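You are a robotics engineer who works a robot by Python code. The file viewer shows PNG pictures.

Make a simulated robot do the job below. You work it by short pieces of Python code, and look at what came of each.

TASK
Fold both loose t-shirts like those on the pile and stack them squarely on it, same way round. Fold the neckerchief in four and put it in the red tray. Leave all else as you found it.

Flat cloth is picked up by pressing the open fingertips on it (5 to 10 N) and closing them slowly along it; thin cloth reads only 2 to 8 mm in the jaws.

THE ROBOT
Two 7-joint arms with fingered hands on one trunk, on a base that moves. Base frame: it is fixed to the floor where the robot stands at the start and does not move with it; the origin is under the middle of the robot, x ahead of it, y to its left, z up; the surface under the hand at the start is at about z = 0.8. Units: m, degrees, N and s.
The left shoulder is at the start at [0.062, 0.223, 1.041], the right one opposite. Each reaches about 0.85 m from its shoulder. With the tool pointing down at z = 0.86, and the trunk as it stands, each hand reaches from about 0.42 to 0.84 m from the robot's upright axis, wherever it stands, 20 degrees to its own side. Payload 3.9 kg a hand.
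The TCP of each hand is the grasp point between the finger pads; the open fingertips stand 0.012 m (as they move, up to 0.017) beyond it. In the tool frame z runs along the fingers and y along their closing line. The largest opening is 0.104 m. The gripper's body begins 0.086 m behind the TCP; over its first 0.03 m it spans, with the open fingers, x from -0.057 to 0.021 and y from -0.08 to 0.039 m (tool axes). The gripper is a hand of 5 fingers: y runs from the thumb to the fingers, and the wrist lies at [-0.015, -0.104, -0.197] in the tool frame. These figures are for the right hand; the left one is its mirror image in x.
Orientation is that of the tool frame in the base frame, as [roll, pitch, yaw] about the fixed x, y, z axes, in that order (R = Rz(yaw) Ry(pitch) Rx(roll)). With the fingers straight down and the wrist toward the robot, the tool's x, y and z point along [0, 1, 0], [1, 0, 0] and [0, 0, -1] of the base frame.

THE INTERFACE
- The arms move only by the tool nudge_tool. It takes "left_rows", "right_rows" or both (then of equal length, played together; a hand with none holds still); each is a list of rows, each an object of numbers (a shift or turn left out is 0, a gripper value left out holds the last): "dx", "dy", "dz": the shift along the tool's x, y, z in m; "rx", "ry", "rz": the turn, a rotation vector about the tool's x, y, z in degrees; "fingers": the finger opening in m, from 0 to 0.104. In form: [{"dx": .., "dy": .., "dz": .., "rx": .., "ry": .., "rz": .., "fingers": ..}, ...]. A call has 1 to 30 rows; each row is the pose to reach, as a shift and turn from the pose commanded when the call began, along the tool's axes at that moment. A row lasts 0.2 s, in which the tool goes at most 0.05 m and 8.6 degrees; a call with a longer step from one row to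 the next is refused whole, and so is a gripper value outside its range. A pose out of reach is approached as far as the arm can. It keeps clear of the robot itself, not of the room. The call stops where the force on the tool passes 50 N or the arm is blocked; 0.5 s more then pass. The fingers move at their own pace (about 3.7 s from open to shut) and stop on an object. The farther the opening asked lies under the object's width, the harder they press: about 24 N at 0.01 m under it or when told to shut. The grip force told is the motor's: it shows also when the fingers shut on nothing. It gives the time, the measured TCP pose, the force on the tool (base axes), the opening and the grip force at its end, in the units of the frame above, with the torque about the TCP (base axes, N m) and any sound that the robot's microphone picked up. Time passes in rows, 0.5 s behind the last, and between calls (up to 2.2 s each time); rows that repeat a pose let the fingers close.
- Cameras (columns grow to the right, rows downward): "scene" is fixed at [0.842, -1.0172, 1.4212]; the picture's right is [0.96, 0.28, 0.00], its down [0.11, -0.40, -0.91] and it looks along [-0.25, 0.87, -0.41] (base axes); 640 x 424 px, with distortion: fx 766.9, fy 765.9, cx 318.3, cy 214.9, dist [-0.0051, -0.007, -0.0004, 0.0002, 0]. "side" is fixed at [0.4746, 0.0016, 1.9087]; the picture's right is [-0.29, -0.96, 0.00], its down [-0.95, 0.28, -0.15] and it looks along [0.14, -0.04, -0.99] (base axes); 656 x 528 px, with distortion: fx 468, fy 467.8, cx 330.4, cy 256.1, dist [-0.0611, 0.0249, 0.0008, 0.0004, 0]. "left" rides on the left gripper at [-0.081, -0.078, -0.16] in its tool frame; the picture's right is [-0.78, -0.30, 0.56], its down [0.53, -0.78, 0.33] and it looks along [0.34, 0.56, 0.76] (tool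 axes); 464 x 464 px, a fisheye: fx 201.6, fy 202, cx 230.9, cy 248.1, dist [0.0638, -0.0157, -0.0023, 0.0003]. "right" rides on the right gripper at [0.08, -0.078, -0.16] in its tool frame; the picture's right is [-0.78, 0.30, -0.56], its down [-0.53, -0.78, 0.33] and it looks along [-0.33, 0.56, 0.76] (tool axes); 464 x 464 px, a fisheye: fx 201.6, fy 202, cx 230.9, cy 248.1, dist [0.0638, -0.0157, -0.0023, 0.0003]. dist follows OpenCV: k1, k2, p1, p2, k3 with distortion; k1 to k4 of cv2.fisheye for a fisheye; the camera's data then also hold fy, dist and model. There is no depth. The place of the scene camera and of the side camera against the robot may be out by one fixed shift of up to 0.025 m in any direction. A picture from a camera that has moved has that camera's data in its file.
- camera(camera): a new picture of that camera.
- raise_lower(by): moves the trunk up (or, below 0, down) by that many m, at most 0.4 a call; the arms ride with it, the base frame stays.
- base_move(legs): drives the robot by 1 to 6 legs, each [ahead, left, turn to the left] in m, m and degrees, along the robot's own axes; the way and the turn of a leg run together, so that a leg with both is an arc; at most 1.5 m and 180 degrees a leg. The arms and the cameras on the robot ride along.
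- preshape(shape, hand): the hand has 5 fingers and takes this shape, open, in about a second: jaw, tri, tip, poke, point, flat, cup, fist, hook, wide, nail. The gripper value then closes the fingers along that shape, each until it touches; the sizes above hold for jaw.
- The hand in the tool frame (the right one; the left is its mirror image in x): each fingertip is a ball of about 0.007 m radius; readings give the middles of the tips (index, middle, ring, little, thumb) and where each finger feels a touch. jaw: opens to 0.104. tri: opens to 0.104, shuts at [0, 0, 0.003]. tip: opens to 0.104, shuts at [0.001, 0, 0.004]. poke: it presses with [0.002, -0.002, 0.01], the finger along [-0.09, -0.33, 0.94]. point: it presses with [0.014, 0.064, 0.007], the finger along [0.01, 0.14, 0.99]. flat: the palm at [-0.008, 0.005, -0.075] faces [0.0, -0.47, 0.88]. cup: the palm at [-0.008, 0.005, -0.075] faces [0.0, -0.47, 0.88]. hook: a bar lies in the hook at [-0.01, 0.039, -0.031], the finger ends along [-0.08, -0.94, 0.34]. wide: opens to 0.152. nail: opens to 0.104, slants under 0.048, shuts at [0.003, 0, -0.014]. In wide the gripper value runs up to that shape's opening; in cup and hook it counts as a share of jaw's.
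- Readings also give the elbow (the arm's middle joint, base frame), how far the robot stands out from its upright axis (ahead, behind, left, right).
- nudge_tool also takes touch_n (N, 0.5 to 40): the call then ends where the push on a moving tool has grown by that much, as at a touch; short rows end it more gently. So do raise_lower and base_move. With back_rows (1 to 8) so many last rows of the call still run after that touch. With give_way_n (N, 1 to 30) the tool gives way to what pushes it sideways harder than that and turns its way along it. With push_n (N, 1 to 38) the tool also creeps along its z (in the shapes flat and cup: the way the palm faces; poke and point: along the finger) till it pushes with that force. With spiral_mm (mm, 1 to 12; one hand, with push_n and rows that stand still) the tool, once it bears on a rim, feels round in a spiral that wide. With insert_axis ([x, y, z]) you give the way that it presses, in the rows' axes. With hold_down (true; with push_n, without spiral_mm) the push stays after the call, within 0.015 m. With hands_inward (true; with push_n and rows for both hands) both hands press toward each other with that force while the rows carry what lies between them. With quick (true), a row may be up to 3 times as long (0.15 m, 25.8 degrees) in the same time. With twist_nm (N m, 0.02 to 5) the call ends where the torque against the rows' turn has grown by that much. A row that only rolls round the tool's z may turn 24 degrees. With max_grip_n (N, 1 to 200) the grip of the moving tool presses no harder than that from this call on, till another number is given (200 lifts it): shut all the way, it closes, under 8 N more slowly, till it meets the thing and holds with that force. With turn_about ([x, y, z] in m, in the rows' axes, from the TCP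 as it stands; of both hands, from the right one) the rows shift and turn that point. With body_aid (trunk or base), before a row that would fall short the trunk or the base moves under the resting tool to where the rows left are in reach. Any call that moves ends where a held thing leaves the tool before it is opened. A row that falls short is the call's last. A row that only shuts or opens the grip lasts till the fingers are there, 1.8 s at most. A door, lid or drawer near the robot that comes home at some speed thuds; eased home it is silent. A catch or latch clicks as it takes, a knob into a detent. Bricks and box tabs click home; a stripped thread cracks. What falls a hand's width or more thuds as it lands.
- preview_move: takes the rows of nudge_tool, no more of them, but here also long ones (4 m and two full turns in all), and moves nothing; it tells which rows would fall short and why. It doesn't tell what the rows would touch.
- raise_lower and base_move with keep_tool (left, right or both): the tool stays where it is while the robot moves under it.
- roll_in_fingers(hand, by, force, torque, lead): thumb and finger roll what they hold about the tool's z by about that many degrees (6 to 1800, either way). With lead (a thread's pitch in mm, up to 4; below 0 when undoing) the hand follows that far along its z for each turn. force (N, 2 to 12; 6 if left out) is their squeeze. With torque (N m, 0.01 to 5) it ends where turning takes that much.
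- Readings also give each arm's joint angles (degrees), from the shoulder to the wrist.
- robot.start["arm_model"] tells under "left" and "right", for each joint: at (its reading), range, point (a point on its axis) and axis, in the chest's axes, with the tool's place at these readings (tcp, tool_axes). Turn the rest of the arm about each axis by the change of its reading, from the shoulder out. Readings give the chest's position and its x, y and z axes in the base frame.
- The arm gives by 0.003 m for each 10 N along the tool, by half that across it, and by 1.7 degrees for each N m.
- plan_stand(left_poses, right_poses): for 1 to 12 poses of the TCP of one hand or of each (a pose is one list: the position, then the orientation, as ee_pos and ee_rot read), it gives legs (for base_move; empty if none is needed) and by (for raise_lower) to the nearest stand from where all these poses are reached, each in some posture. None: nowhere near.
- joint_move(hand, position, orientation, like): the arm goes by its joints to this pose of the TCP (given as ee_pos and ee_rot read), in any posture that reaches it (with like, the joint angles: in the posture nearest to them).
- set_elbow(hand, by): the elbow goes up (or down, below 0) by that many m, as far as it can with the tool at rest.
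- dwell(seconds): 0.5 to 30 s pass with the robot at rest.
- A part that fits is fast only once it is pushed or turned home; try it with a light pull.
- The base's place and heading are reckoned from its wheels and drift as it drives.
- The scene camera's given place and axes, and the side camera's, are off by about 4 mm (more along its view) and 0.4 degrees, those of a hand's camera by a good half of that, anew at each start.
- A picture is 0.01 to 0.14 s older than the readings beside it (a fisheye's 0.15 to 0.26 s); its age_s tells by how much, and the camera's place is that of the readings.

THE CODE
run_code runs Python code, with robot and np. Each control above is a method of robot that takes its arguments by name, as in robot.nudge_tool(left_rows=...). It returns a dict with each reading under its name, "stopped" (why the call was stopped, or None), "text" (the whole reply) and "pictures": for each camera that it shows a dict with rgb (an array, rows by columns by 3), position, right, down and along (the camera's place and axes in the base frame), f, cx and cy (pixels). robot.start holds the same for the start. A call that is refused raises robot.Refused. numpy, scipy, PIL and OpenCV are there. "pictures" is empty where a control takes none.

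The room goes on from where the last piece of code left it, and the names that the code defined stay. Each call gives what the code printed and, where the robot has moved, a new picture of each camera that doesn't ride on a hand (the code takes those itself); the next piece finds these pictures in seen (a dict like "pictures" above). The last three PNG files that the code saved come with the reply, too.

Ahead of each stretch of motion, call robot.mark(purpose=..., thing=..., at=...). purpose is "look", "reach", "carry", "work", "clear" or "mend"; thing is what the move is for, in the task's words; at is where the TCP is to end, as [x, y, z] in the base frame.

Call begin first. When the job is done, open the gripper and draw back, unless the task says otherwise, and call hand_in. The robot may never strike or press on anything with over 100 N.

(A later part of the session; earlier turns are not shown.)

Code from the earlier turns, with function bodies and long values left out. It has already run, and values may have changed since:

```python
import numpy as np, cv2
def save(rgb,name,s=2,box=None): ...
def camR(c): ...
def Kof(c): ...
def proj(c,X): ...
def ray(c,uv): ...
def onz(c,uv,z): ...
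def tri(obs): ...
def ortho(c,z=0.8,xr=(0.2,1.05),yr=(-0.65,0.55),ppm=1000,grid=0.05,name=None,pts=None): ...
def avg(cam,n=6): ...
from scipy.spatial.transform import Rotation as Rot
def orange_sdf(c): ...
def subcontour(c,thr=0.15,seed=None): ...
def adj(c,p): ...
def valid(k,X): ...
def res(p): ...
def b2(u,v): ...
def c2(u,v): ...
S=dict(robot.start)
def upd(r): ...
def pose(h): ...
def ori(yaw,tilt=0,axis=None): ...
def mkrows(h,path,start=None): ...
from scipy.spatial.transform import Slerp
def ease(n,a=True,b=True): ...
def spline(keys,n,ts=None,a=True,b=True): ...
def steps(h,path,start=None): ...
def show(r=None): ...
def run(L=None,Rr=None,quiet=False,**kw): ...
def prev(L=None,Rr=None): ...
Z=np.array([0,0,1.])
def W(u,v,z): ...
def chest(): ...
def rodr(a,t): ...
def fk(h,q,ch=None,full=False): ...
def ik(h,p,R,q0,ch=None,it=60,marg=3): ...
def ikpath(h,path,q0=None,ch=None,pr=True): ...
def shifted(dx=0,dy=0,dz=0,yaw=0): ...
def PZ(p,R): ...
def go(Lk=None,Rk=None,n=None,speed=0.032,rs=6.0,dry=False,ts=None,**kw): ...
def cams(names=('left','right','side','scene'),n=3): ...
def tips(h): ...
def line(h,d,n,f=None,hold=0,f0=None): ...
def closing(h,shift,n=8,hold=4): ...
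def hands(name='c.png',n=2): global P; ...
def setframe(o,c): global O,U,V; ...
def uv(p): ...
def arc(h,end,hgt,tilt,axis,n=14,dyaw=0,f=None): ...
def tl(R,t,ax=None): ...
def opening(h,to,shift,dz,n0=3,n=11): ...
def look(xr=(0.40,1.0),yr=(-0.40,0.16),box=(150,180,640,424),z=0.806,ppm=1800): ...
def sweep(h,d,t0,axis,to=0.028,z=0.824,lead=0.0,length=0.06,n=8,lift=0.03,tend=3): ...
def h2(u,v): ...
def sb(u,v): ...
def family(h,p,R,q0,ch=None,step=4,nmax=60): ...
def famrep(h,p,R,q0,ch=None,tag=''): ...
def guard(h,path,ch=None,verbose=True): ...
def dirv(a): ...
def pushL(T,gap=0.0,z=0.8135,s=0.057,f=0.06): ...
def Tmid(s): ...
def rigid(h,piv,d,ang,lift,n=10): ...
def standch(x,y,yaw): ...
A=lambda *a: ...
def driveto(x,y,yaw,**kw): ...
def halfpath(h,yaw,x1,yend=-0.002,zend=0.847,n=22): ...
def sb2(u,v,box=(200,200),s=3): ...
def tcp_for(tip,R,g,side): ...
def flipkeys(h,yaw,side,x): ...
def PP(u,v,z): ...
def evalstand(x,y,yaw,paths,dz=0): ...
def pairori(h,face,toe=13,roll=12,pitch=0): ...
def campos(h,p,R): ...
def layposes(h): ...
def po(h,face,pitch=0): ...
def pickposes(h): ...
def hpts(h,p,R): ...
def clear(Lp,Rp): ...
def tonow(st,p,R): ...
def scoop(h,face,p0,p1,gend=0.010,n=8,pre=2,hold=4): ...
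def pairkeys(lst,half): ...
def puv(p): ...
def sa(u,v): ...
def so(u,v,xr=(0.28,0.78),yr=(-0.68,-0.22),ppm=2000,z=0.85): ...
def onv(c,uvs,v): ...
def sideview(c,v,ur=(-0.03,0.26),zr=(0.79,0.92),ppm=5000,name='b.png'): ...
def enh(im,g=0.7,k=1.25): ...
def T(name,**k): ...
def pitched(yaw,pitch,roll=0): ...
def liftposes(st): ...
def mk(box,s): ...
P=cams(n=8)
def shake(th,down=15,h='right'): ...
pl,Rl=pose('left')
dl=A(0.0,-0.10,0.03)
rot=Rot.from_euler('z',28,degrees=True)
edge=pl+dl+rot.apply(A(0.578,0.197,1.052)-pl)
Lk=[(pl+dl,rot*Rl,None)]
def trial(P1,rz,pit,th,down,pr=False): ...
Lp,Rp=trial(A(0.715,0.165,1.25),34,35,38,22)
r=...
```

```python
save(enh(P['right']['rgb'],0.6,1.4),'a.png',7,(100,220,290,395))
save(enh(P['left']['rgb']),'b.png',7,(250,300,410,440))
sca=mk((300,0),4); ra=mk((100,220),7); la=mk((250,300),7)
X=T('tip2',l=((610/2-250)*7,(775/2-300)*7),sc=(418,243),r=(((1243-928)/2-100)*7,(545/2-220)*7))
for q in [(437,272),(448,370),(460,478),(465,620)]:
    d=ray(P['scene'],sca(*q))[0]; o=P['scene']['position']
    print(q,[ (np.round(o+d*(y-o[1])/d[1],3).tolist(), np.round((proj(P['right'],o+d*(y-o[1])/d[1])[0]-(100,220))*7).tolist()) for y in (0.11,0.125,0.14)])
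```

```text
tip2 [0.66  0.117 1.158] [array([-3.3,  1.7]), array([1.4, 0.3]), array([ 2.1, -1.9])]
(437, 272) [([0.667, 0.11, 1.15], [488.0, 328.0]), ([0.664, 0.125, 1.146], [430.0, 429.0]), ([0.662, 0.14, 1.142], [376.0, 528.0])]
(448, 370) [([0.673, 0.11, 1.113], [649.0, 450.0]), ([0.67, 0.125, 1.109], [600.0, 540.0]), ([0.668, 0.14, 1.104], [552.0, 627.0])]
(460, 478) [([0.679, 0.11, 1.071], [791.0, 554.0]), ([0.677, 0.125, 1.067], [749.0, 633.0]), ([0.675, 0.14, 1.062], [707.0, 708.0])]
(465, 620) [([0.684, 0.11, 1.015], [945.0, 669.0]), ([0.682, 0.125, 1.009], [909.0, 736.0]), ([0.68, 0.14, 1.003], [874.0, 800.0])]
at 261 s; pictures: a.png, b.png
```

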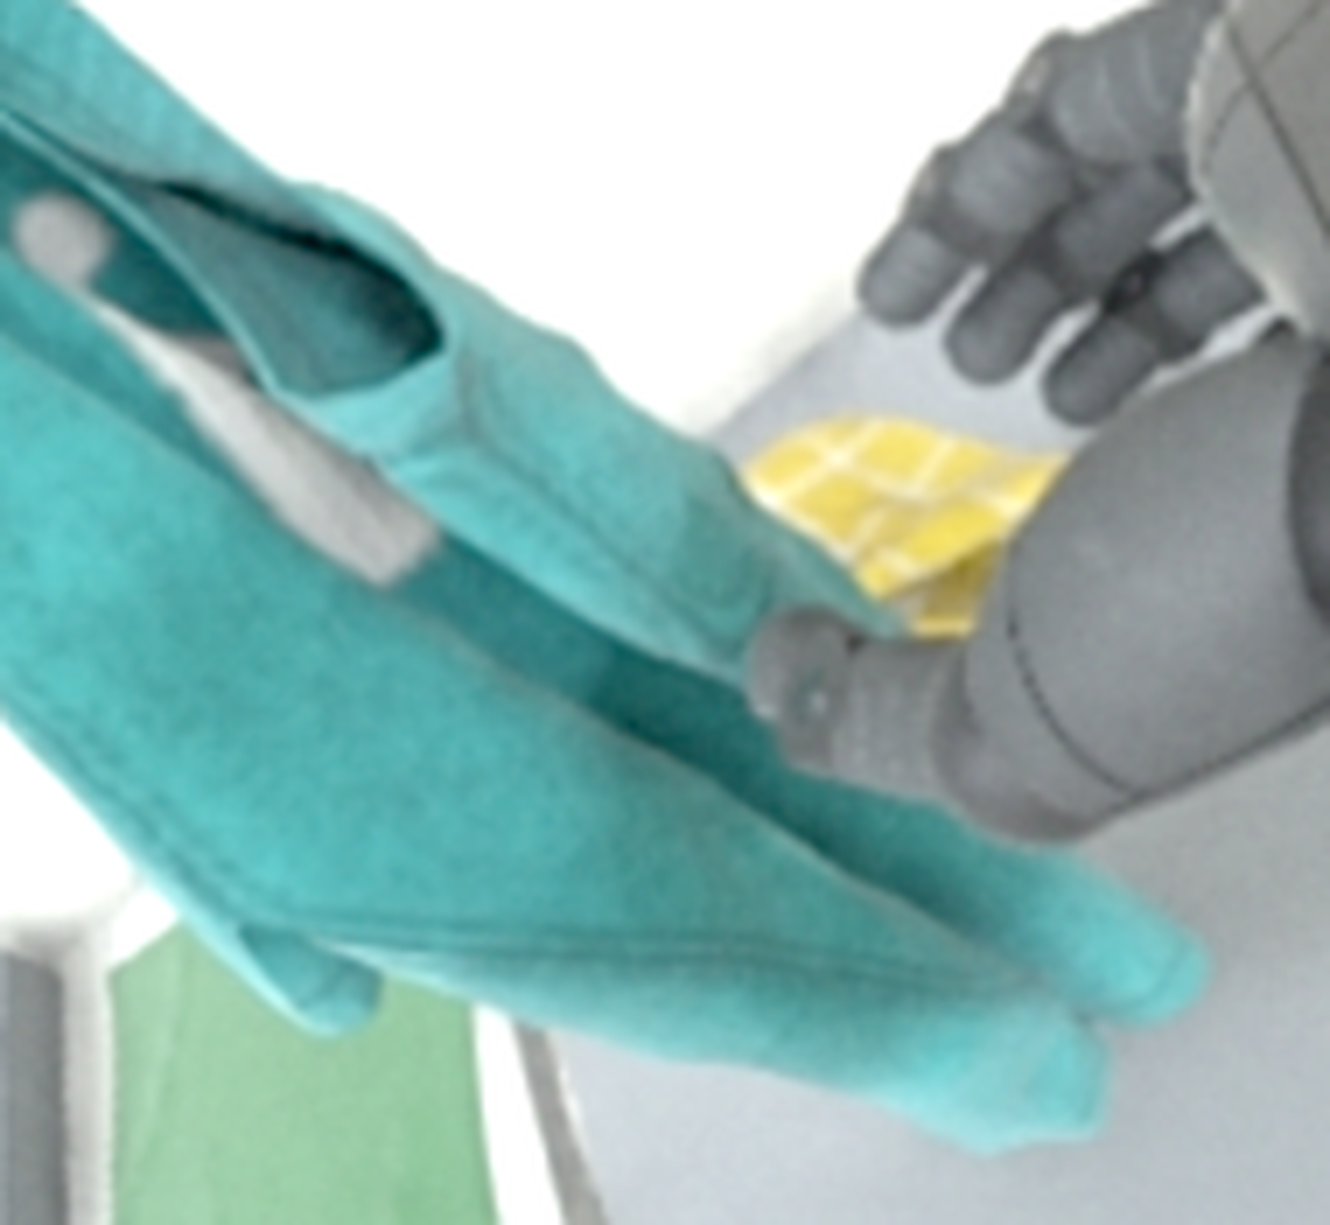

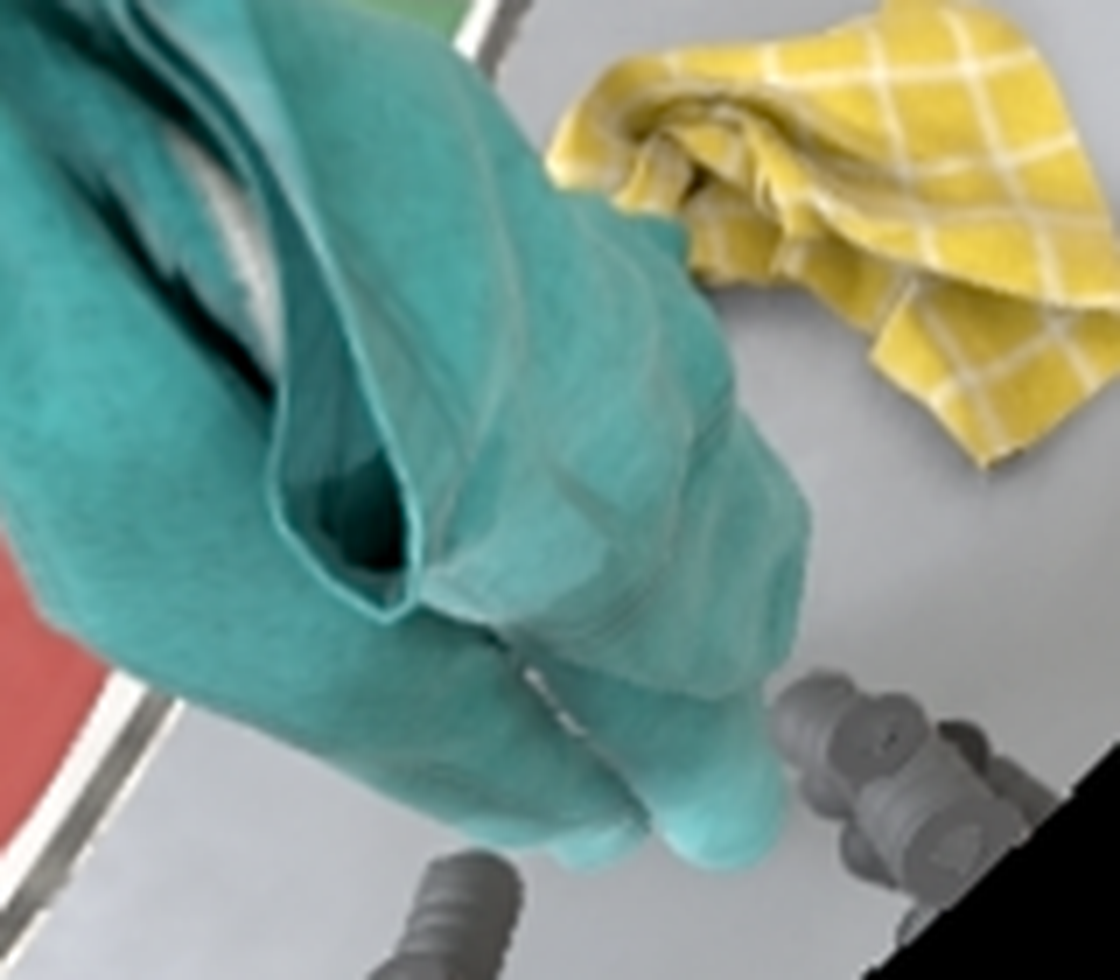

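```python
Rs=shake(27,20); g=0.042
k1=tcp_for(A(0.655,0.141,1.094),Rs,g,-1); k2=tcp_for(A(0.700,0.148,1.085),Rs,g,-1); print(k1,k2)
Rp=spline([(*pose('right'),None),(k1,Rs,g),(k2,Rs,g)],11)
print(clear([pose('left')]*len(Rp),Rp).min())
ok=guard('right',Rp); r=prev(None,Rp)
if 'every row' in r['text']:
    r=run(None,Rp)
    hands(n=4); save(enh(P['right']['rgb'],0.6,1.4),'a.png',6,(100,200,300,400)); save(enh(P['scene']['rgb']),'b.png',4,(300,0,560,290))
```

```text
[0.6646 0.1139 1.0954] [0.7096 0.1209 1.0864]
0.048
right margins [ 97  37  80  30 159  14  22] elbow z>=1.05 wrist z>=1.14 err 0.000 end q [ 73  14 -67  93  -4 -93 150]
every row is in reach
right fingertips at the last pose, as now bent (base frame): [[0.728, 0.098, 1.09], [0.723, 0.096, 1.074], [0.714, 0.091, 1.06], [0.7, 0.082, 1.05], [0.7, 0.148, 1.085]]
left [0.7142 0.1662 1.2497] [145.0, 0.1, 123.9] F [0.0, -0.3, -0.7] gap 0.0073 grip 11.6 q [118.5, -5.1, -94.3, 54.7, 42.2, -93.4, 81.5]
right [0.71   0.1206 1.0855] [179.4, -69.6, 27.6] F [-0.9, -0.2, -0.1] gap 0.0413 grip 0.1 q [73.4, 14.1, -67.7, 93.4, -3.3, -93.6, 150.1]
at 265 s; pictures: scene, side, c.png, a.png, b.png
```

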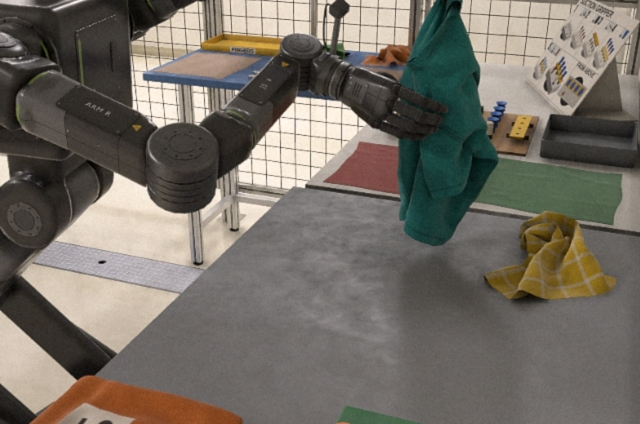

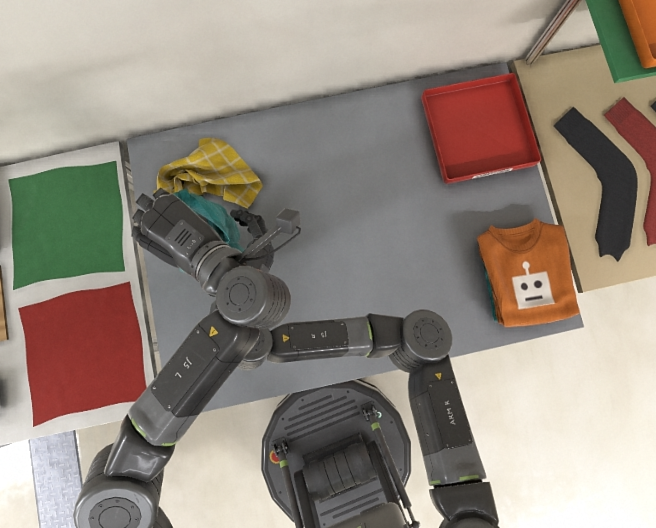

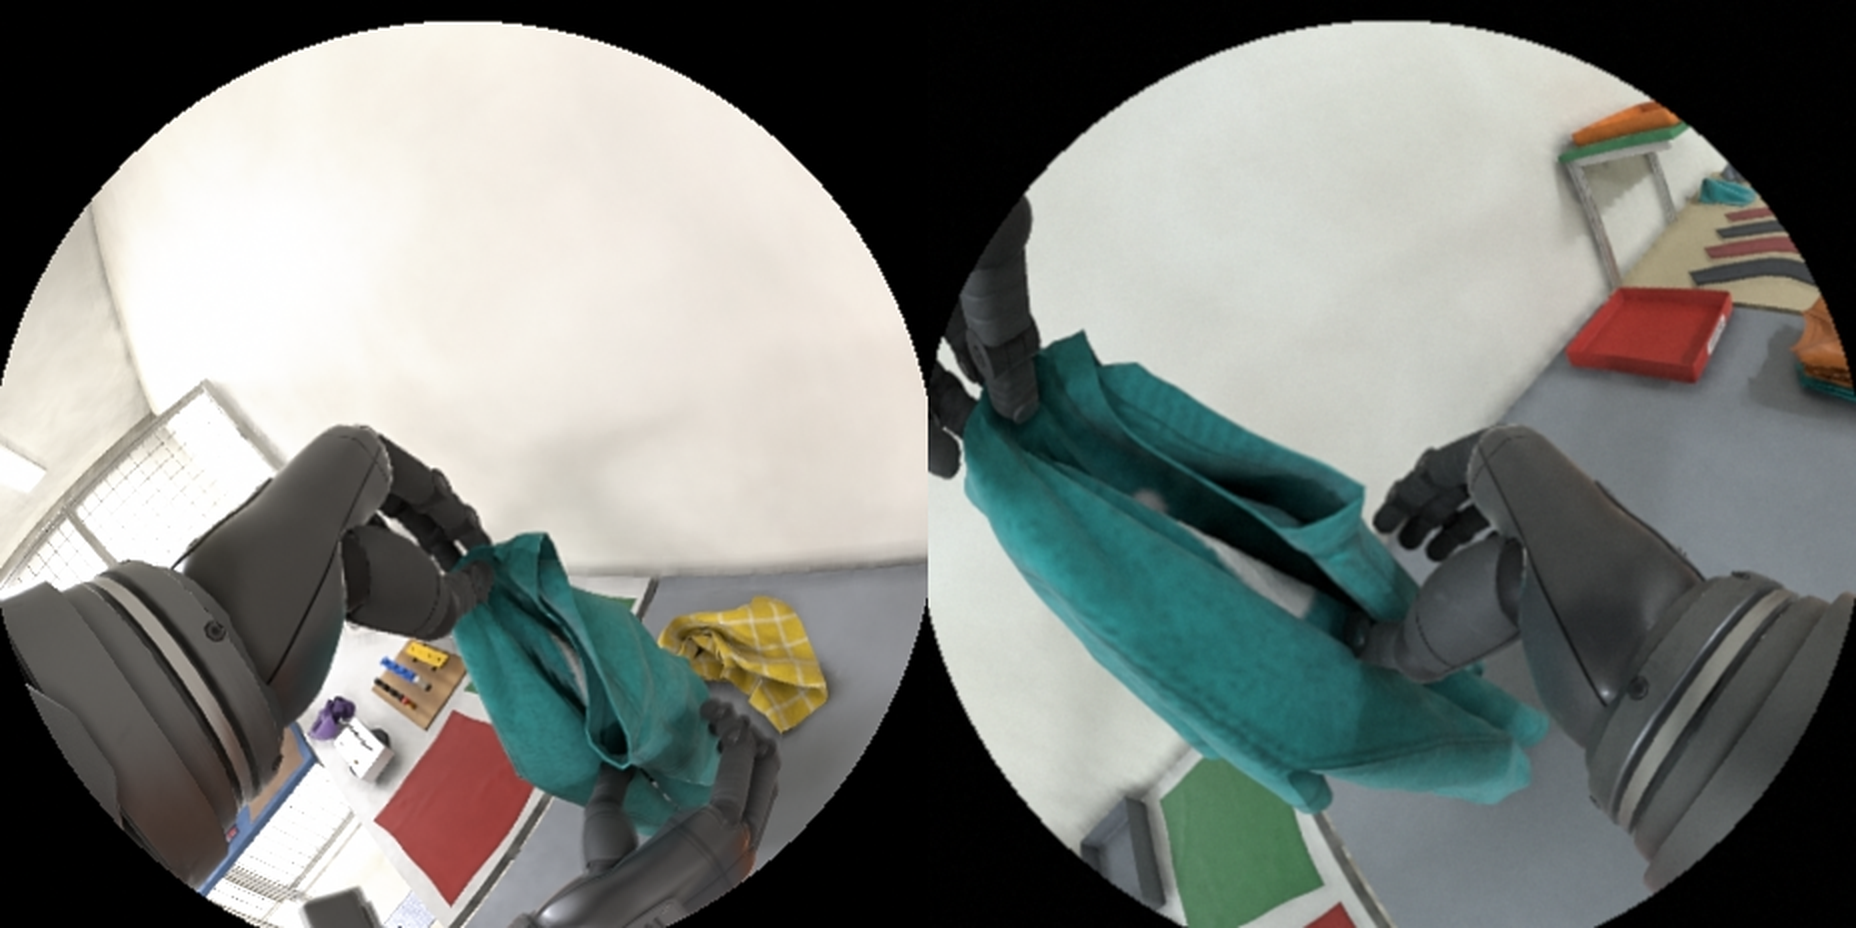

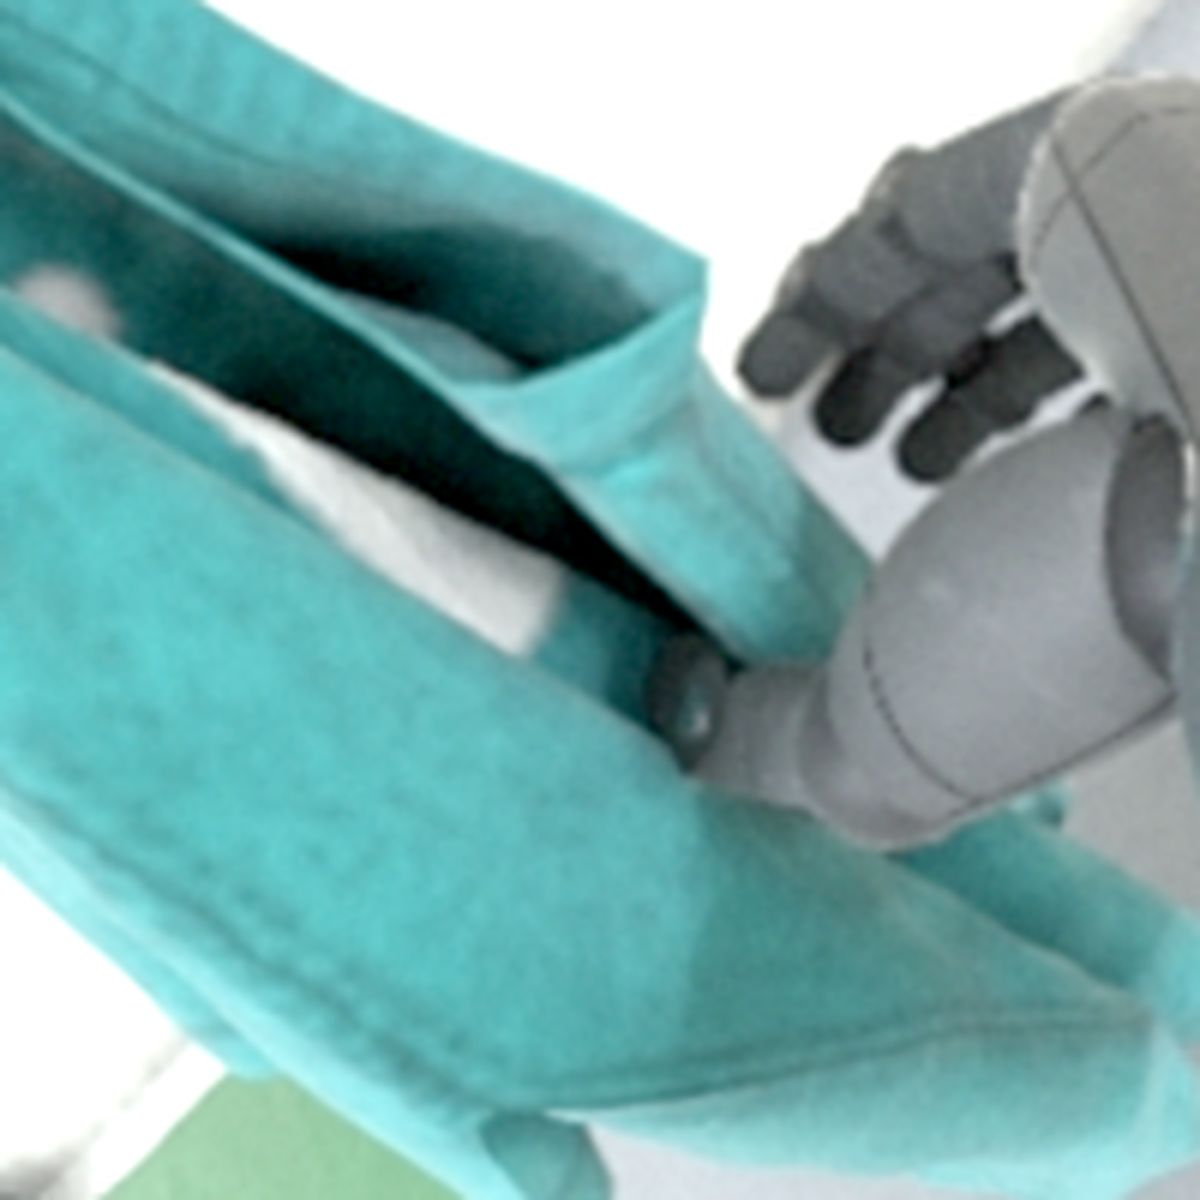

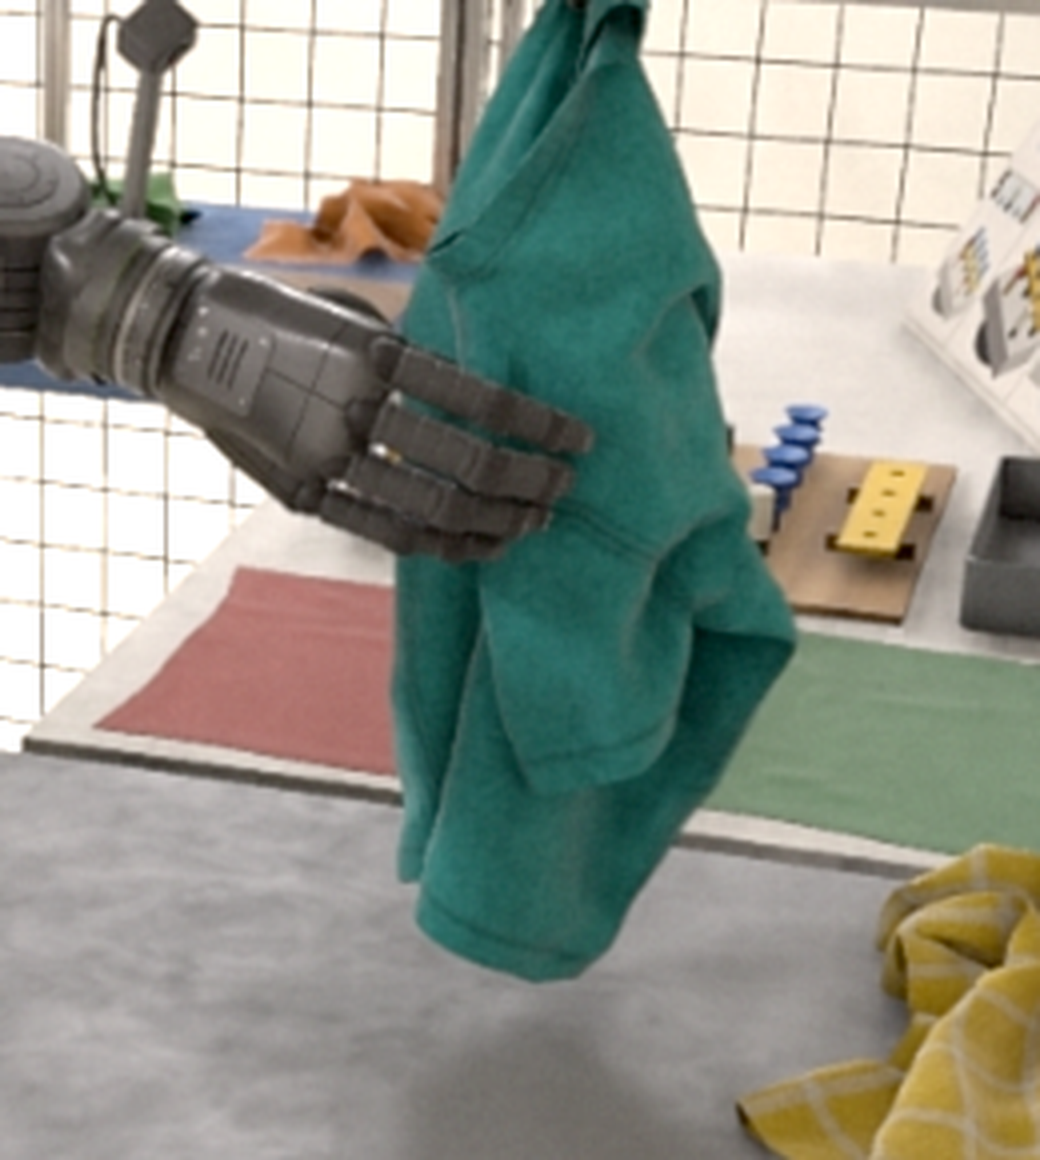

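```python
p,R=pose('right')
Rp=[(p+R.apply([0,-0.004,0.003])*s,R,max(0,0.04*(1-s)) if 0.04*(1-s)>0.011 else 0.0) for s in np.arange(1,9)/8]; Rp+=[Rp[-1]]*3
robot.mark(purpose='work',thing='teal t-shirt (pinch the other shoulder)',at=list(map(float,Rp[-1][0])))
r=run(None,Rp,max_grip_n=12)
pl,Rl=pose('left'); pr_,Rr_=pose('right'); print(np.linalg.norm(pl-pr_))
hd=S['robot x, y, heading'][2]; cb=A(*S['robot x, y, heading'][:2],0)
cE=cb+dirv(hd)*0.70+Z*1.27
def spread(sp,n=24):
    LE=cE+dirv(hd+90)*sp/2; RE=cE-dirv(hd+90)*sp/2
    Lp=spline([(pl,Rl,None),(LE,pairori('left',hd,8,4,42),None)],n)
    sl=Slerp([0,1],Rot.concatenate([Rr_,pairori('right',hd,8,4,42)])); d0=pr_-pl; d1=RE-LE; Rp=[]
    ang=np.arccos(d0@d1/np.linalg.norm(d0)/np.linalg.norm(d1)); ax=np.cross(d0,d1); ax/=np.linalg.norm(ax)
    for s,(q,_,_) in zip(ease(n,True,True),Lp):
        s=min(s,1); d=Rot.from_rotvec(ax*ang*s).apply(d0)/np.linalg.norm(d0)*(np.linalg.norm(d0)*(1-s)+sp*s); Rp.append((q+d,sl(s),None))
    return Lp,Rp
Lp,Rp=spread(0.185)
print(steps('left',Lp),steps('right',Rp),clear(Lp,Rp))
ok=guard('left',Lp) and guard('right',Rp); r=prev(Lp,Rp)
```

```text
left [0.7142 0.1663 1.2498] [145.0, 0.1, 123.9] F [0.2, -0.2, -0.8] gap 0.0073 grip 11.7 q [118.5, -5.1, -94.3, 54.7, 42.2, -93.4, 81.5]
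right [0.7104 0.1263 1.0844] [179.4, -69.6, 27.6] F [-0.7, 0.0, -0.1] gap 0.0083 grip 11.7 q [73.4, 13.2, -67.8, 92.6, -3.6, -93.6, 150.2]
0.1702104579630758
[np.float64(0.004886233191890188), np.float64(1.9763622487621277)] [np.float64(0.013118382817855514), np.float64(4.4845722015284615)] [0.067 0.066 0.065 0.063 0.061 0.057 0.055 0.053 0.05  0.048 0.048 0.038
 0.029 0.02  0.013 0.007 0.003 0.002 0.004 0.008 0.012 0.016 0.019 0.021]
left margins [ 52  18  53  53 120  22  91] elbow z>=1.27 wrist z>=1.35 err 0.000 end q [115  29 -90  81  44 -52  61]
right margins [ 59  37  63  47 122  22  22] elbow z>=1.06 wrist z>=1.14 err 0.000 end q [111  28 -84  80  42 -54  57]
every row is in reach
left fingertips at the last pose, as now bent (base frame): [[0.749, 0.25, 1.273], [0.749, 0.267, 1.275], [0.745, 0.283, 1.274], [0.74, 0.298, 1.286], [0.736, 0.256, 1.266]]
right fingertips at the last pose, as now bent (base frame): [[0.761, 0.079, 1.274], [0.764, 0.062, 1.275], [0.763, 0.046, 1.276], [0.76, 0.03, 1.286], [0.751, 0.071, 1.268]]
at 269 s; pictures: scene, side
```

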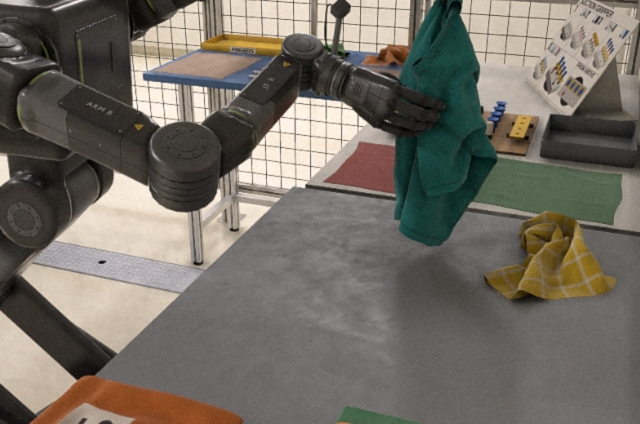

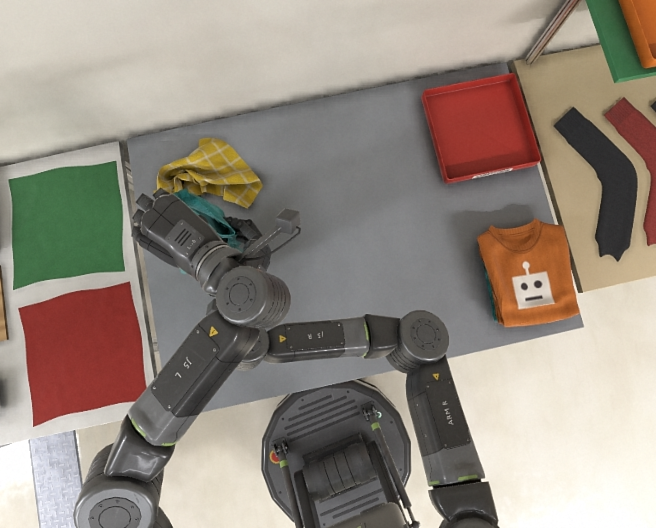

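```python
cE=cb+dirv(hd)*0.66-dirv(hd+90)*0.03+Z*1.28
def spread(sp,n=22):
    LE=cE+dirv(hd+90)*sp/2; RE=cE-dirv(hd+90)*sp/2
    RL=pairori('left',hd,12,8,42); sL=Slerp([0,1],Rot.concatenate([Rl,RL]))
    Lp=spline([(pl,Rl,None),((pl+LE)/2,sL(0.7),None),(LE,RL,None)],n,[0,0.5,1])
    sl=Slerp([0,1],Rot.concatenate([Rr_,pairori('right',hd,12,8,42)])); d0=pr_-pl; d1=RE-LE; Rp=[]
    ang=np.arccos(d0@d1/np.linalg.norm(d0)/np.linalg.norm(d1)); ax=np.cross(d0,d1); ax/=np.linalg.norm(ax)
    for s,(q,_,_) in zip(ease(n,True,True),Lp):
        s=min(s,1); d=Rot.from_rotvec(ax*ang*s).apply(d0)/np.linalg.norm(d0)*(np.linalg.norm(d0)*(1-s)+sp*s); Rp.append((q+d,sl(s),None))
    return Lp,Rp
Lp,Rp=spread(0.182)
print(steps('left',Lp),steps('right',Rp),clear(Lp,Rp).min())
ok=guard('left',Lp) and guard('right',Rp); r=prev(Lp,Rp)
if ok and 'every row' in r['text'] and clear(Lp,Rp).min()>0.02:
    robot.mark(purpose='work',thing='teal t-shirt (spread it by the shoulders)',at=list(map(float,cE)))
    r=run(Lp,Rp,max_grip_n=12)
    hands(n=4); save(enh(P['scene']['rgb']),'b.png',4,(300,0,560,290))
```

```text
[np.float64(0.003604040624314175), np.float64(3.4513923557372794)] [np.float64(0.014392646899713155), np.float64(5.021572281536835)] 0.024
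left margins [ 52  19  53  53 118  22  91] elbow z>=1.28 wrist z>=1.35 err 0.000 end q [117  31 -88  88  46 -52  61]
right margins [ 57  37  64  41 116  22  23] elbow z>=1.06 wrist z>=1.14 err 0.000 end q [113  38 -83  90  48 -51  53]
every row is in reach
left fingertips at the last pose, as now bent (base frame): [[0.711, 0.214, 1.284], [0.713, 0.231, 1.285], [0.71, 0.248, 1.284], [0.706, 0.263, 1.296], [0.699, 0.222, 1.276]]
right fingertips at the last pose, as now bent (base frame): [[0.722, 0.049, 1.284], [0.726, 0.033, 1.284], [0.727, 0.015, 1.285], [0.726, -0.001, 1.296], [0.713, 0.039, 1.278]]
left [0.7014 0.2224 1.2796] [137.5, -1.8, 80.4] F [0.1, -0.7, -0.4] gap 0.007 grip 11.9 q [116.5, 30.8, -88.0, 88.9, 45.3, -53.0, 61.5]
right [0.7151 0.0393 1.2797] [137.3, 1.8, 108.8] F [-0.6, 0.2, -0.4] gap 0.0078 grip 11.6 q [111.0, 38.1, -80.2, 91.0, 47.3, -52.0, 52.2]
at 275 s; pictures: scene, side, c.png, b.png
```

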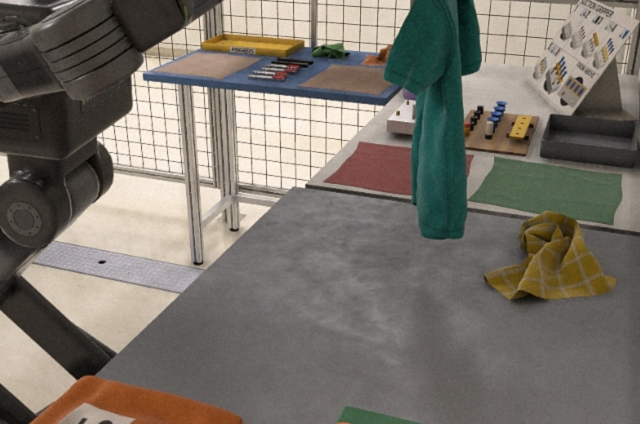

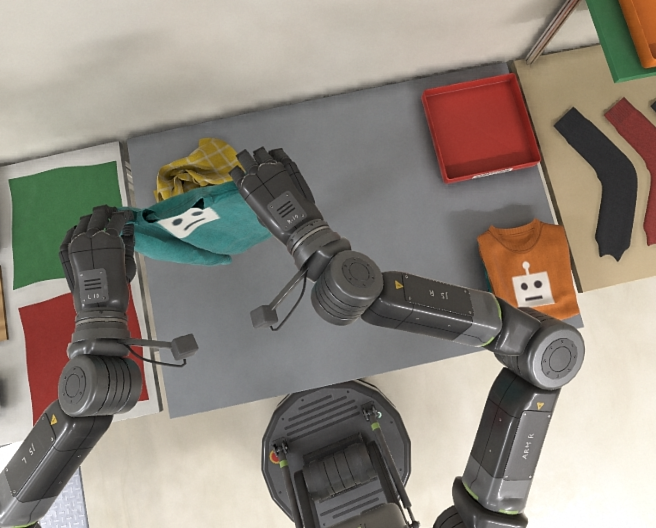

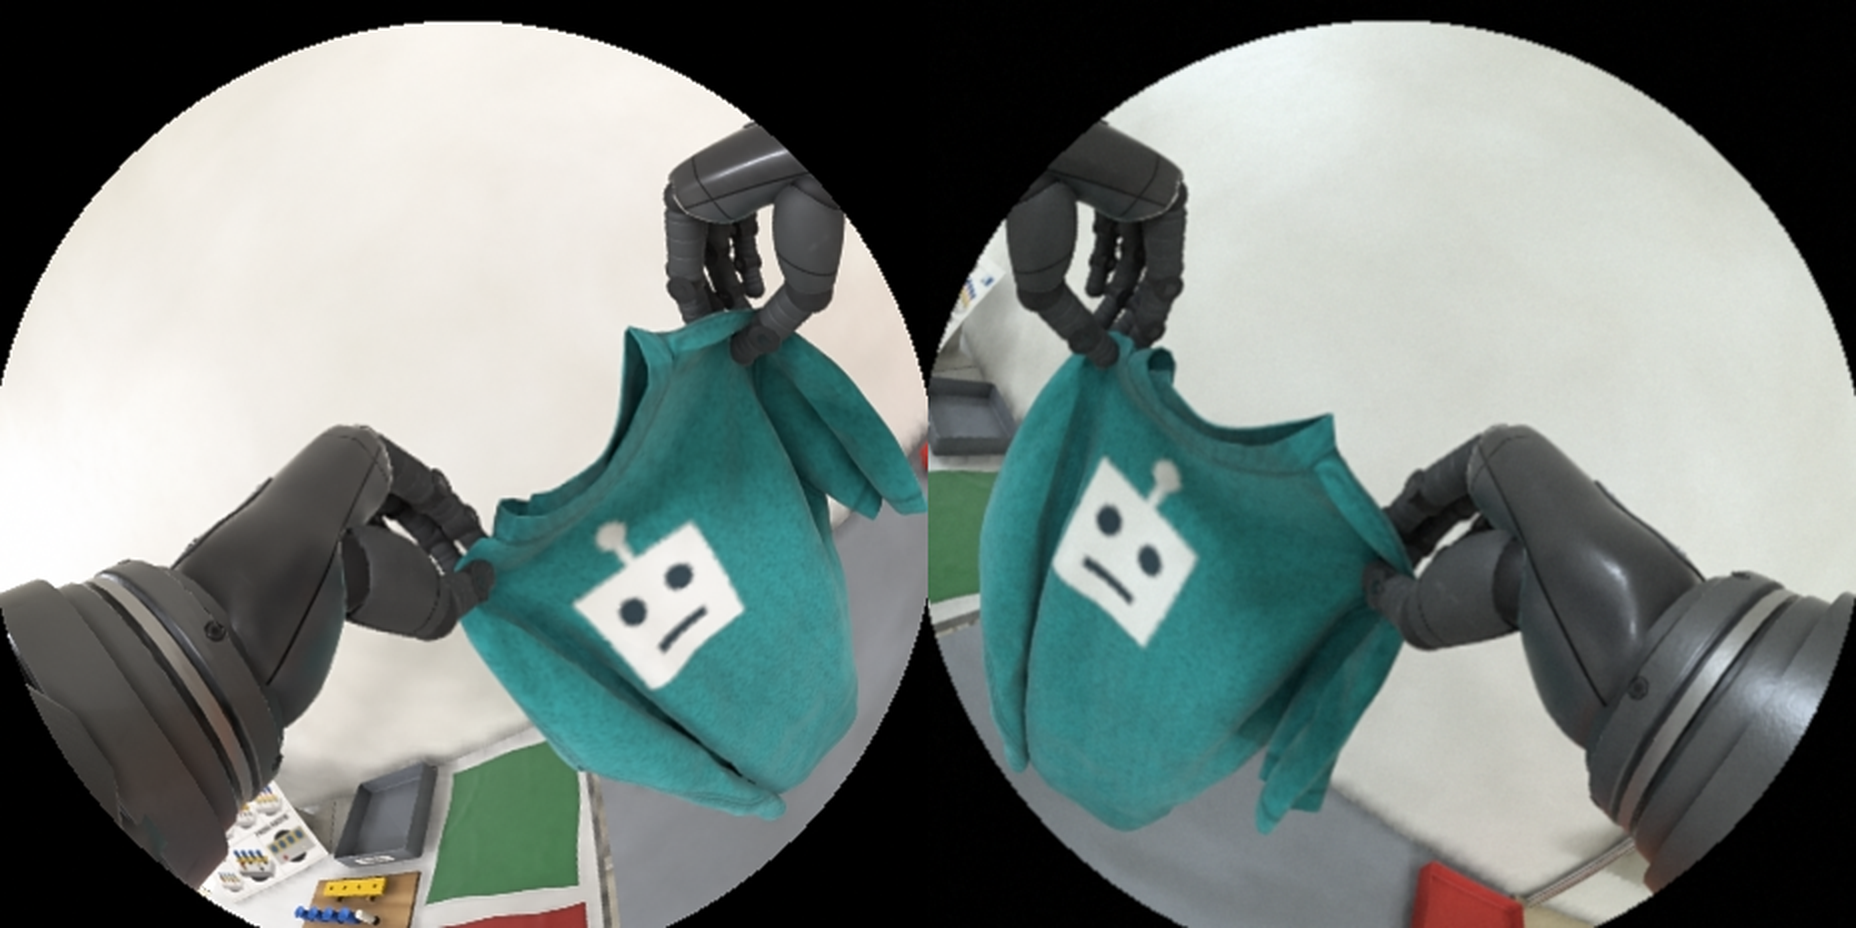

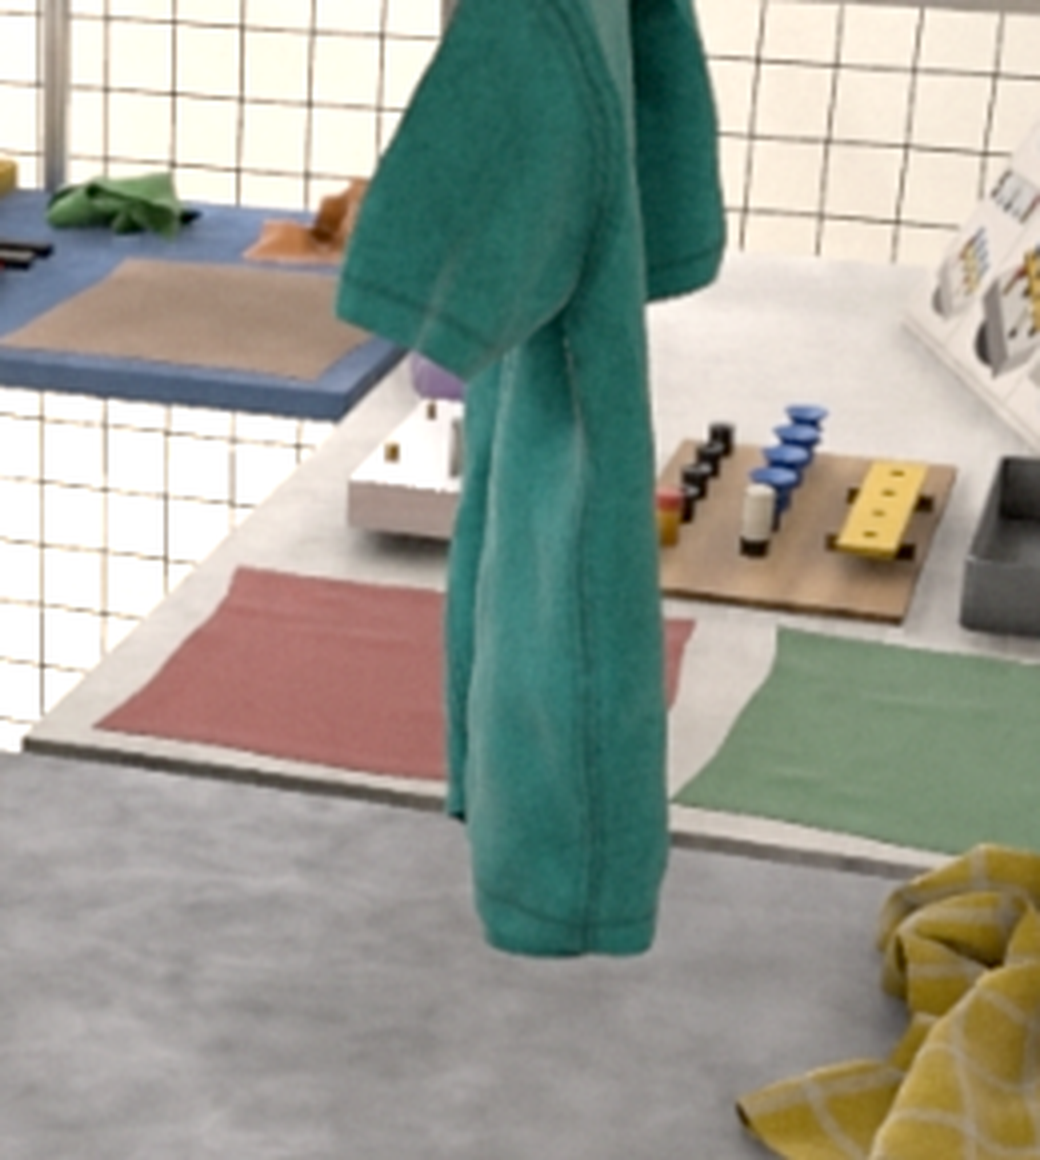

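```python
P=cams(n=6)
save(enh(P['side']['rgb']),'a.png',8,(115,165,290,285))
save(enh(P['left']['rgb']),'b.png',6,(215,240,440,425))
save(enh(P['right']['rgb'],0.6,1.4),'c.png',5,(10,150,260,430))
```

```text
at 275 s; pictures: a.png, b.png, c.png
```

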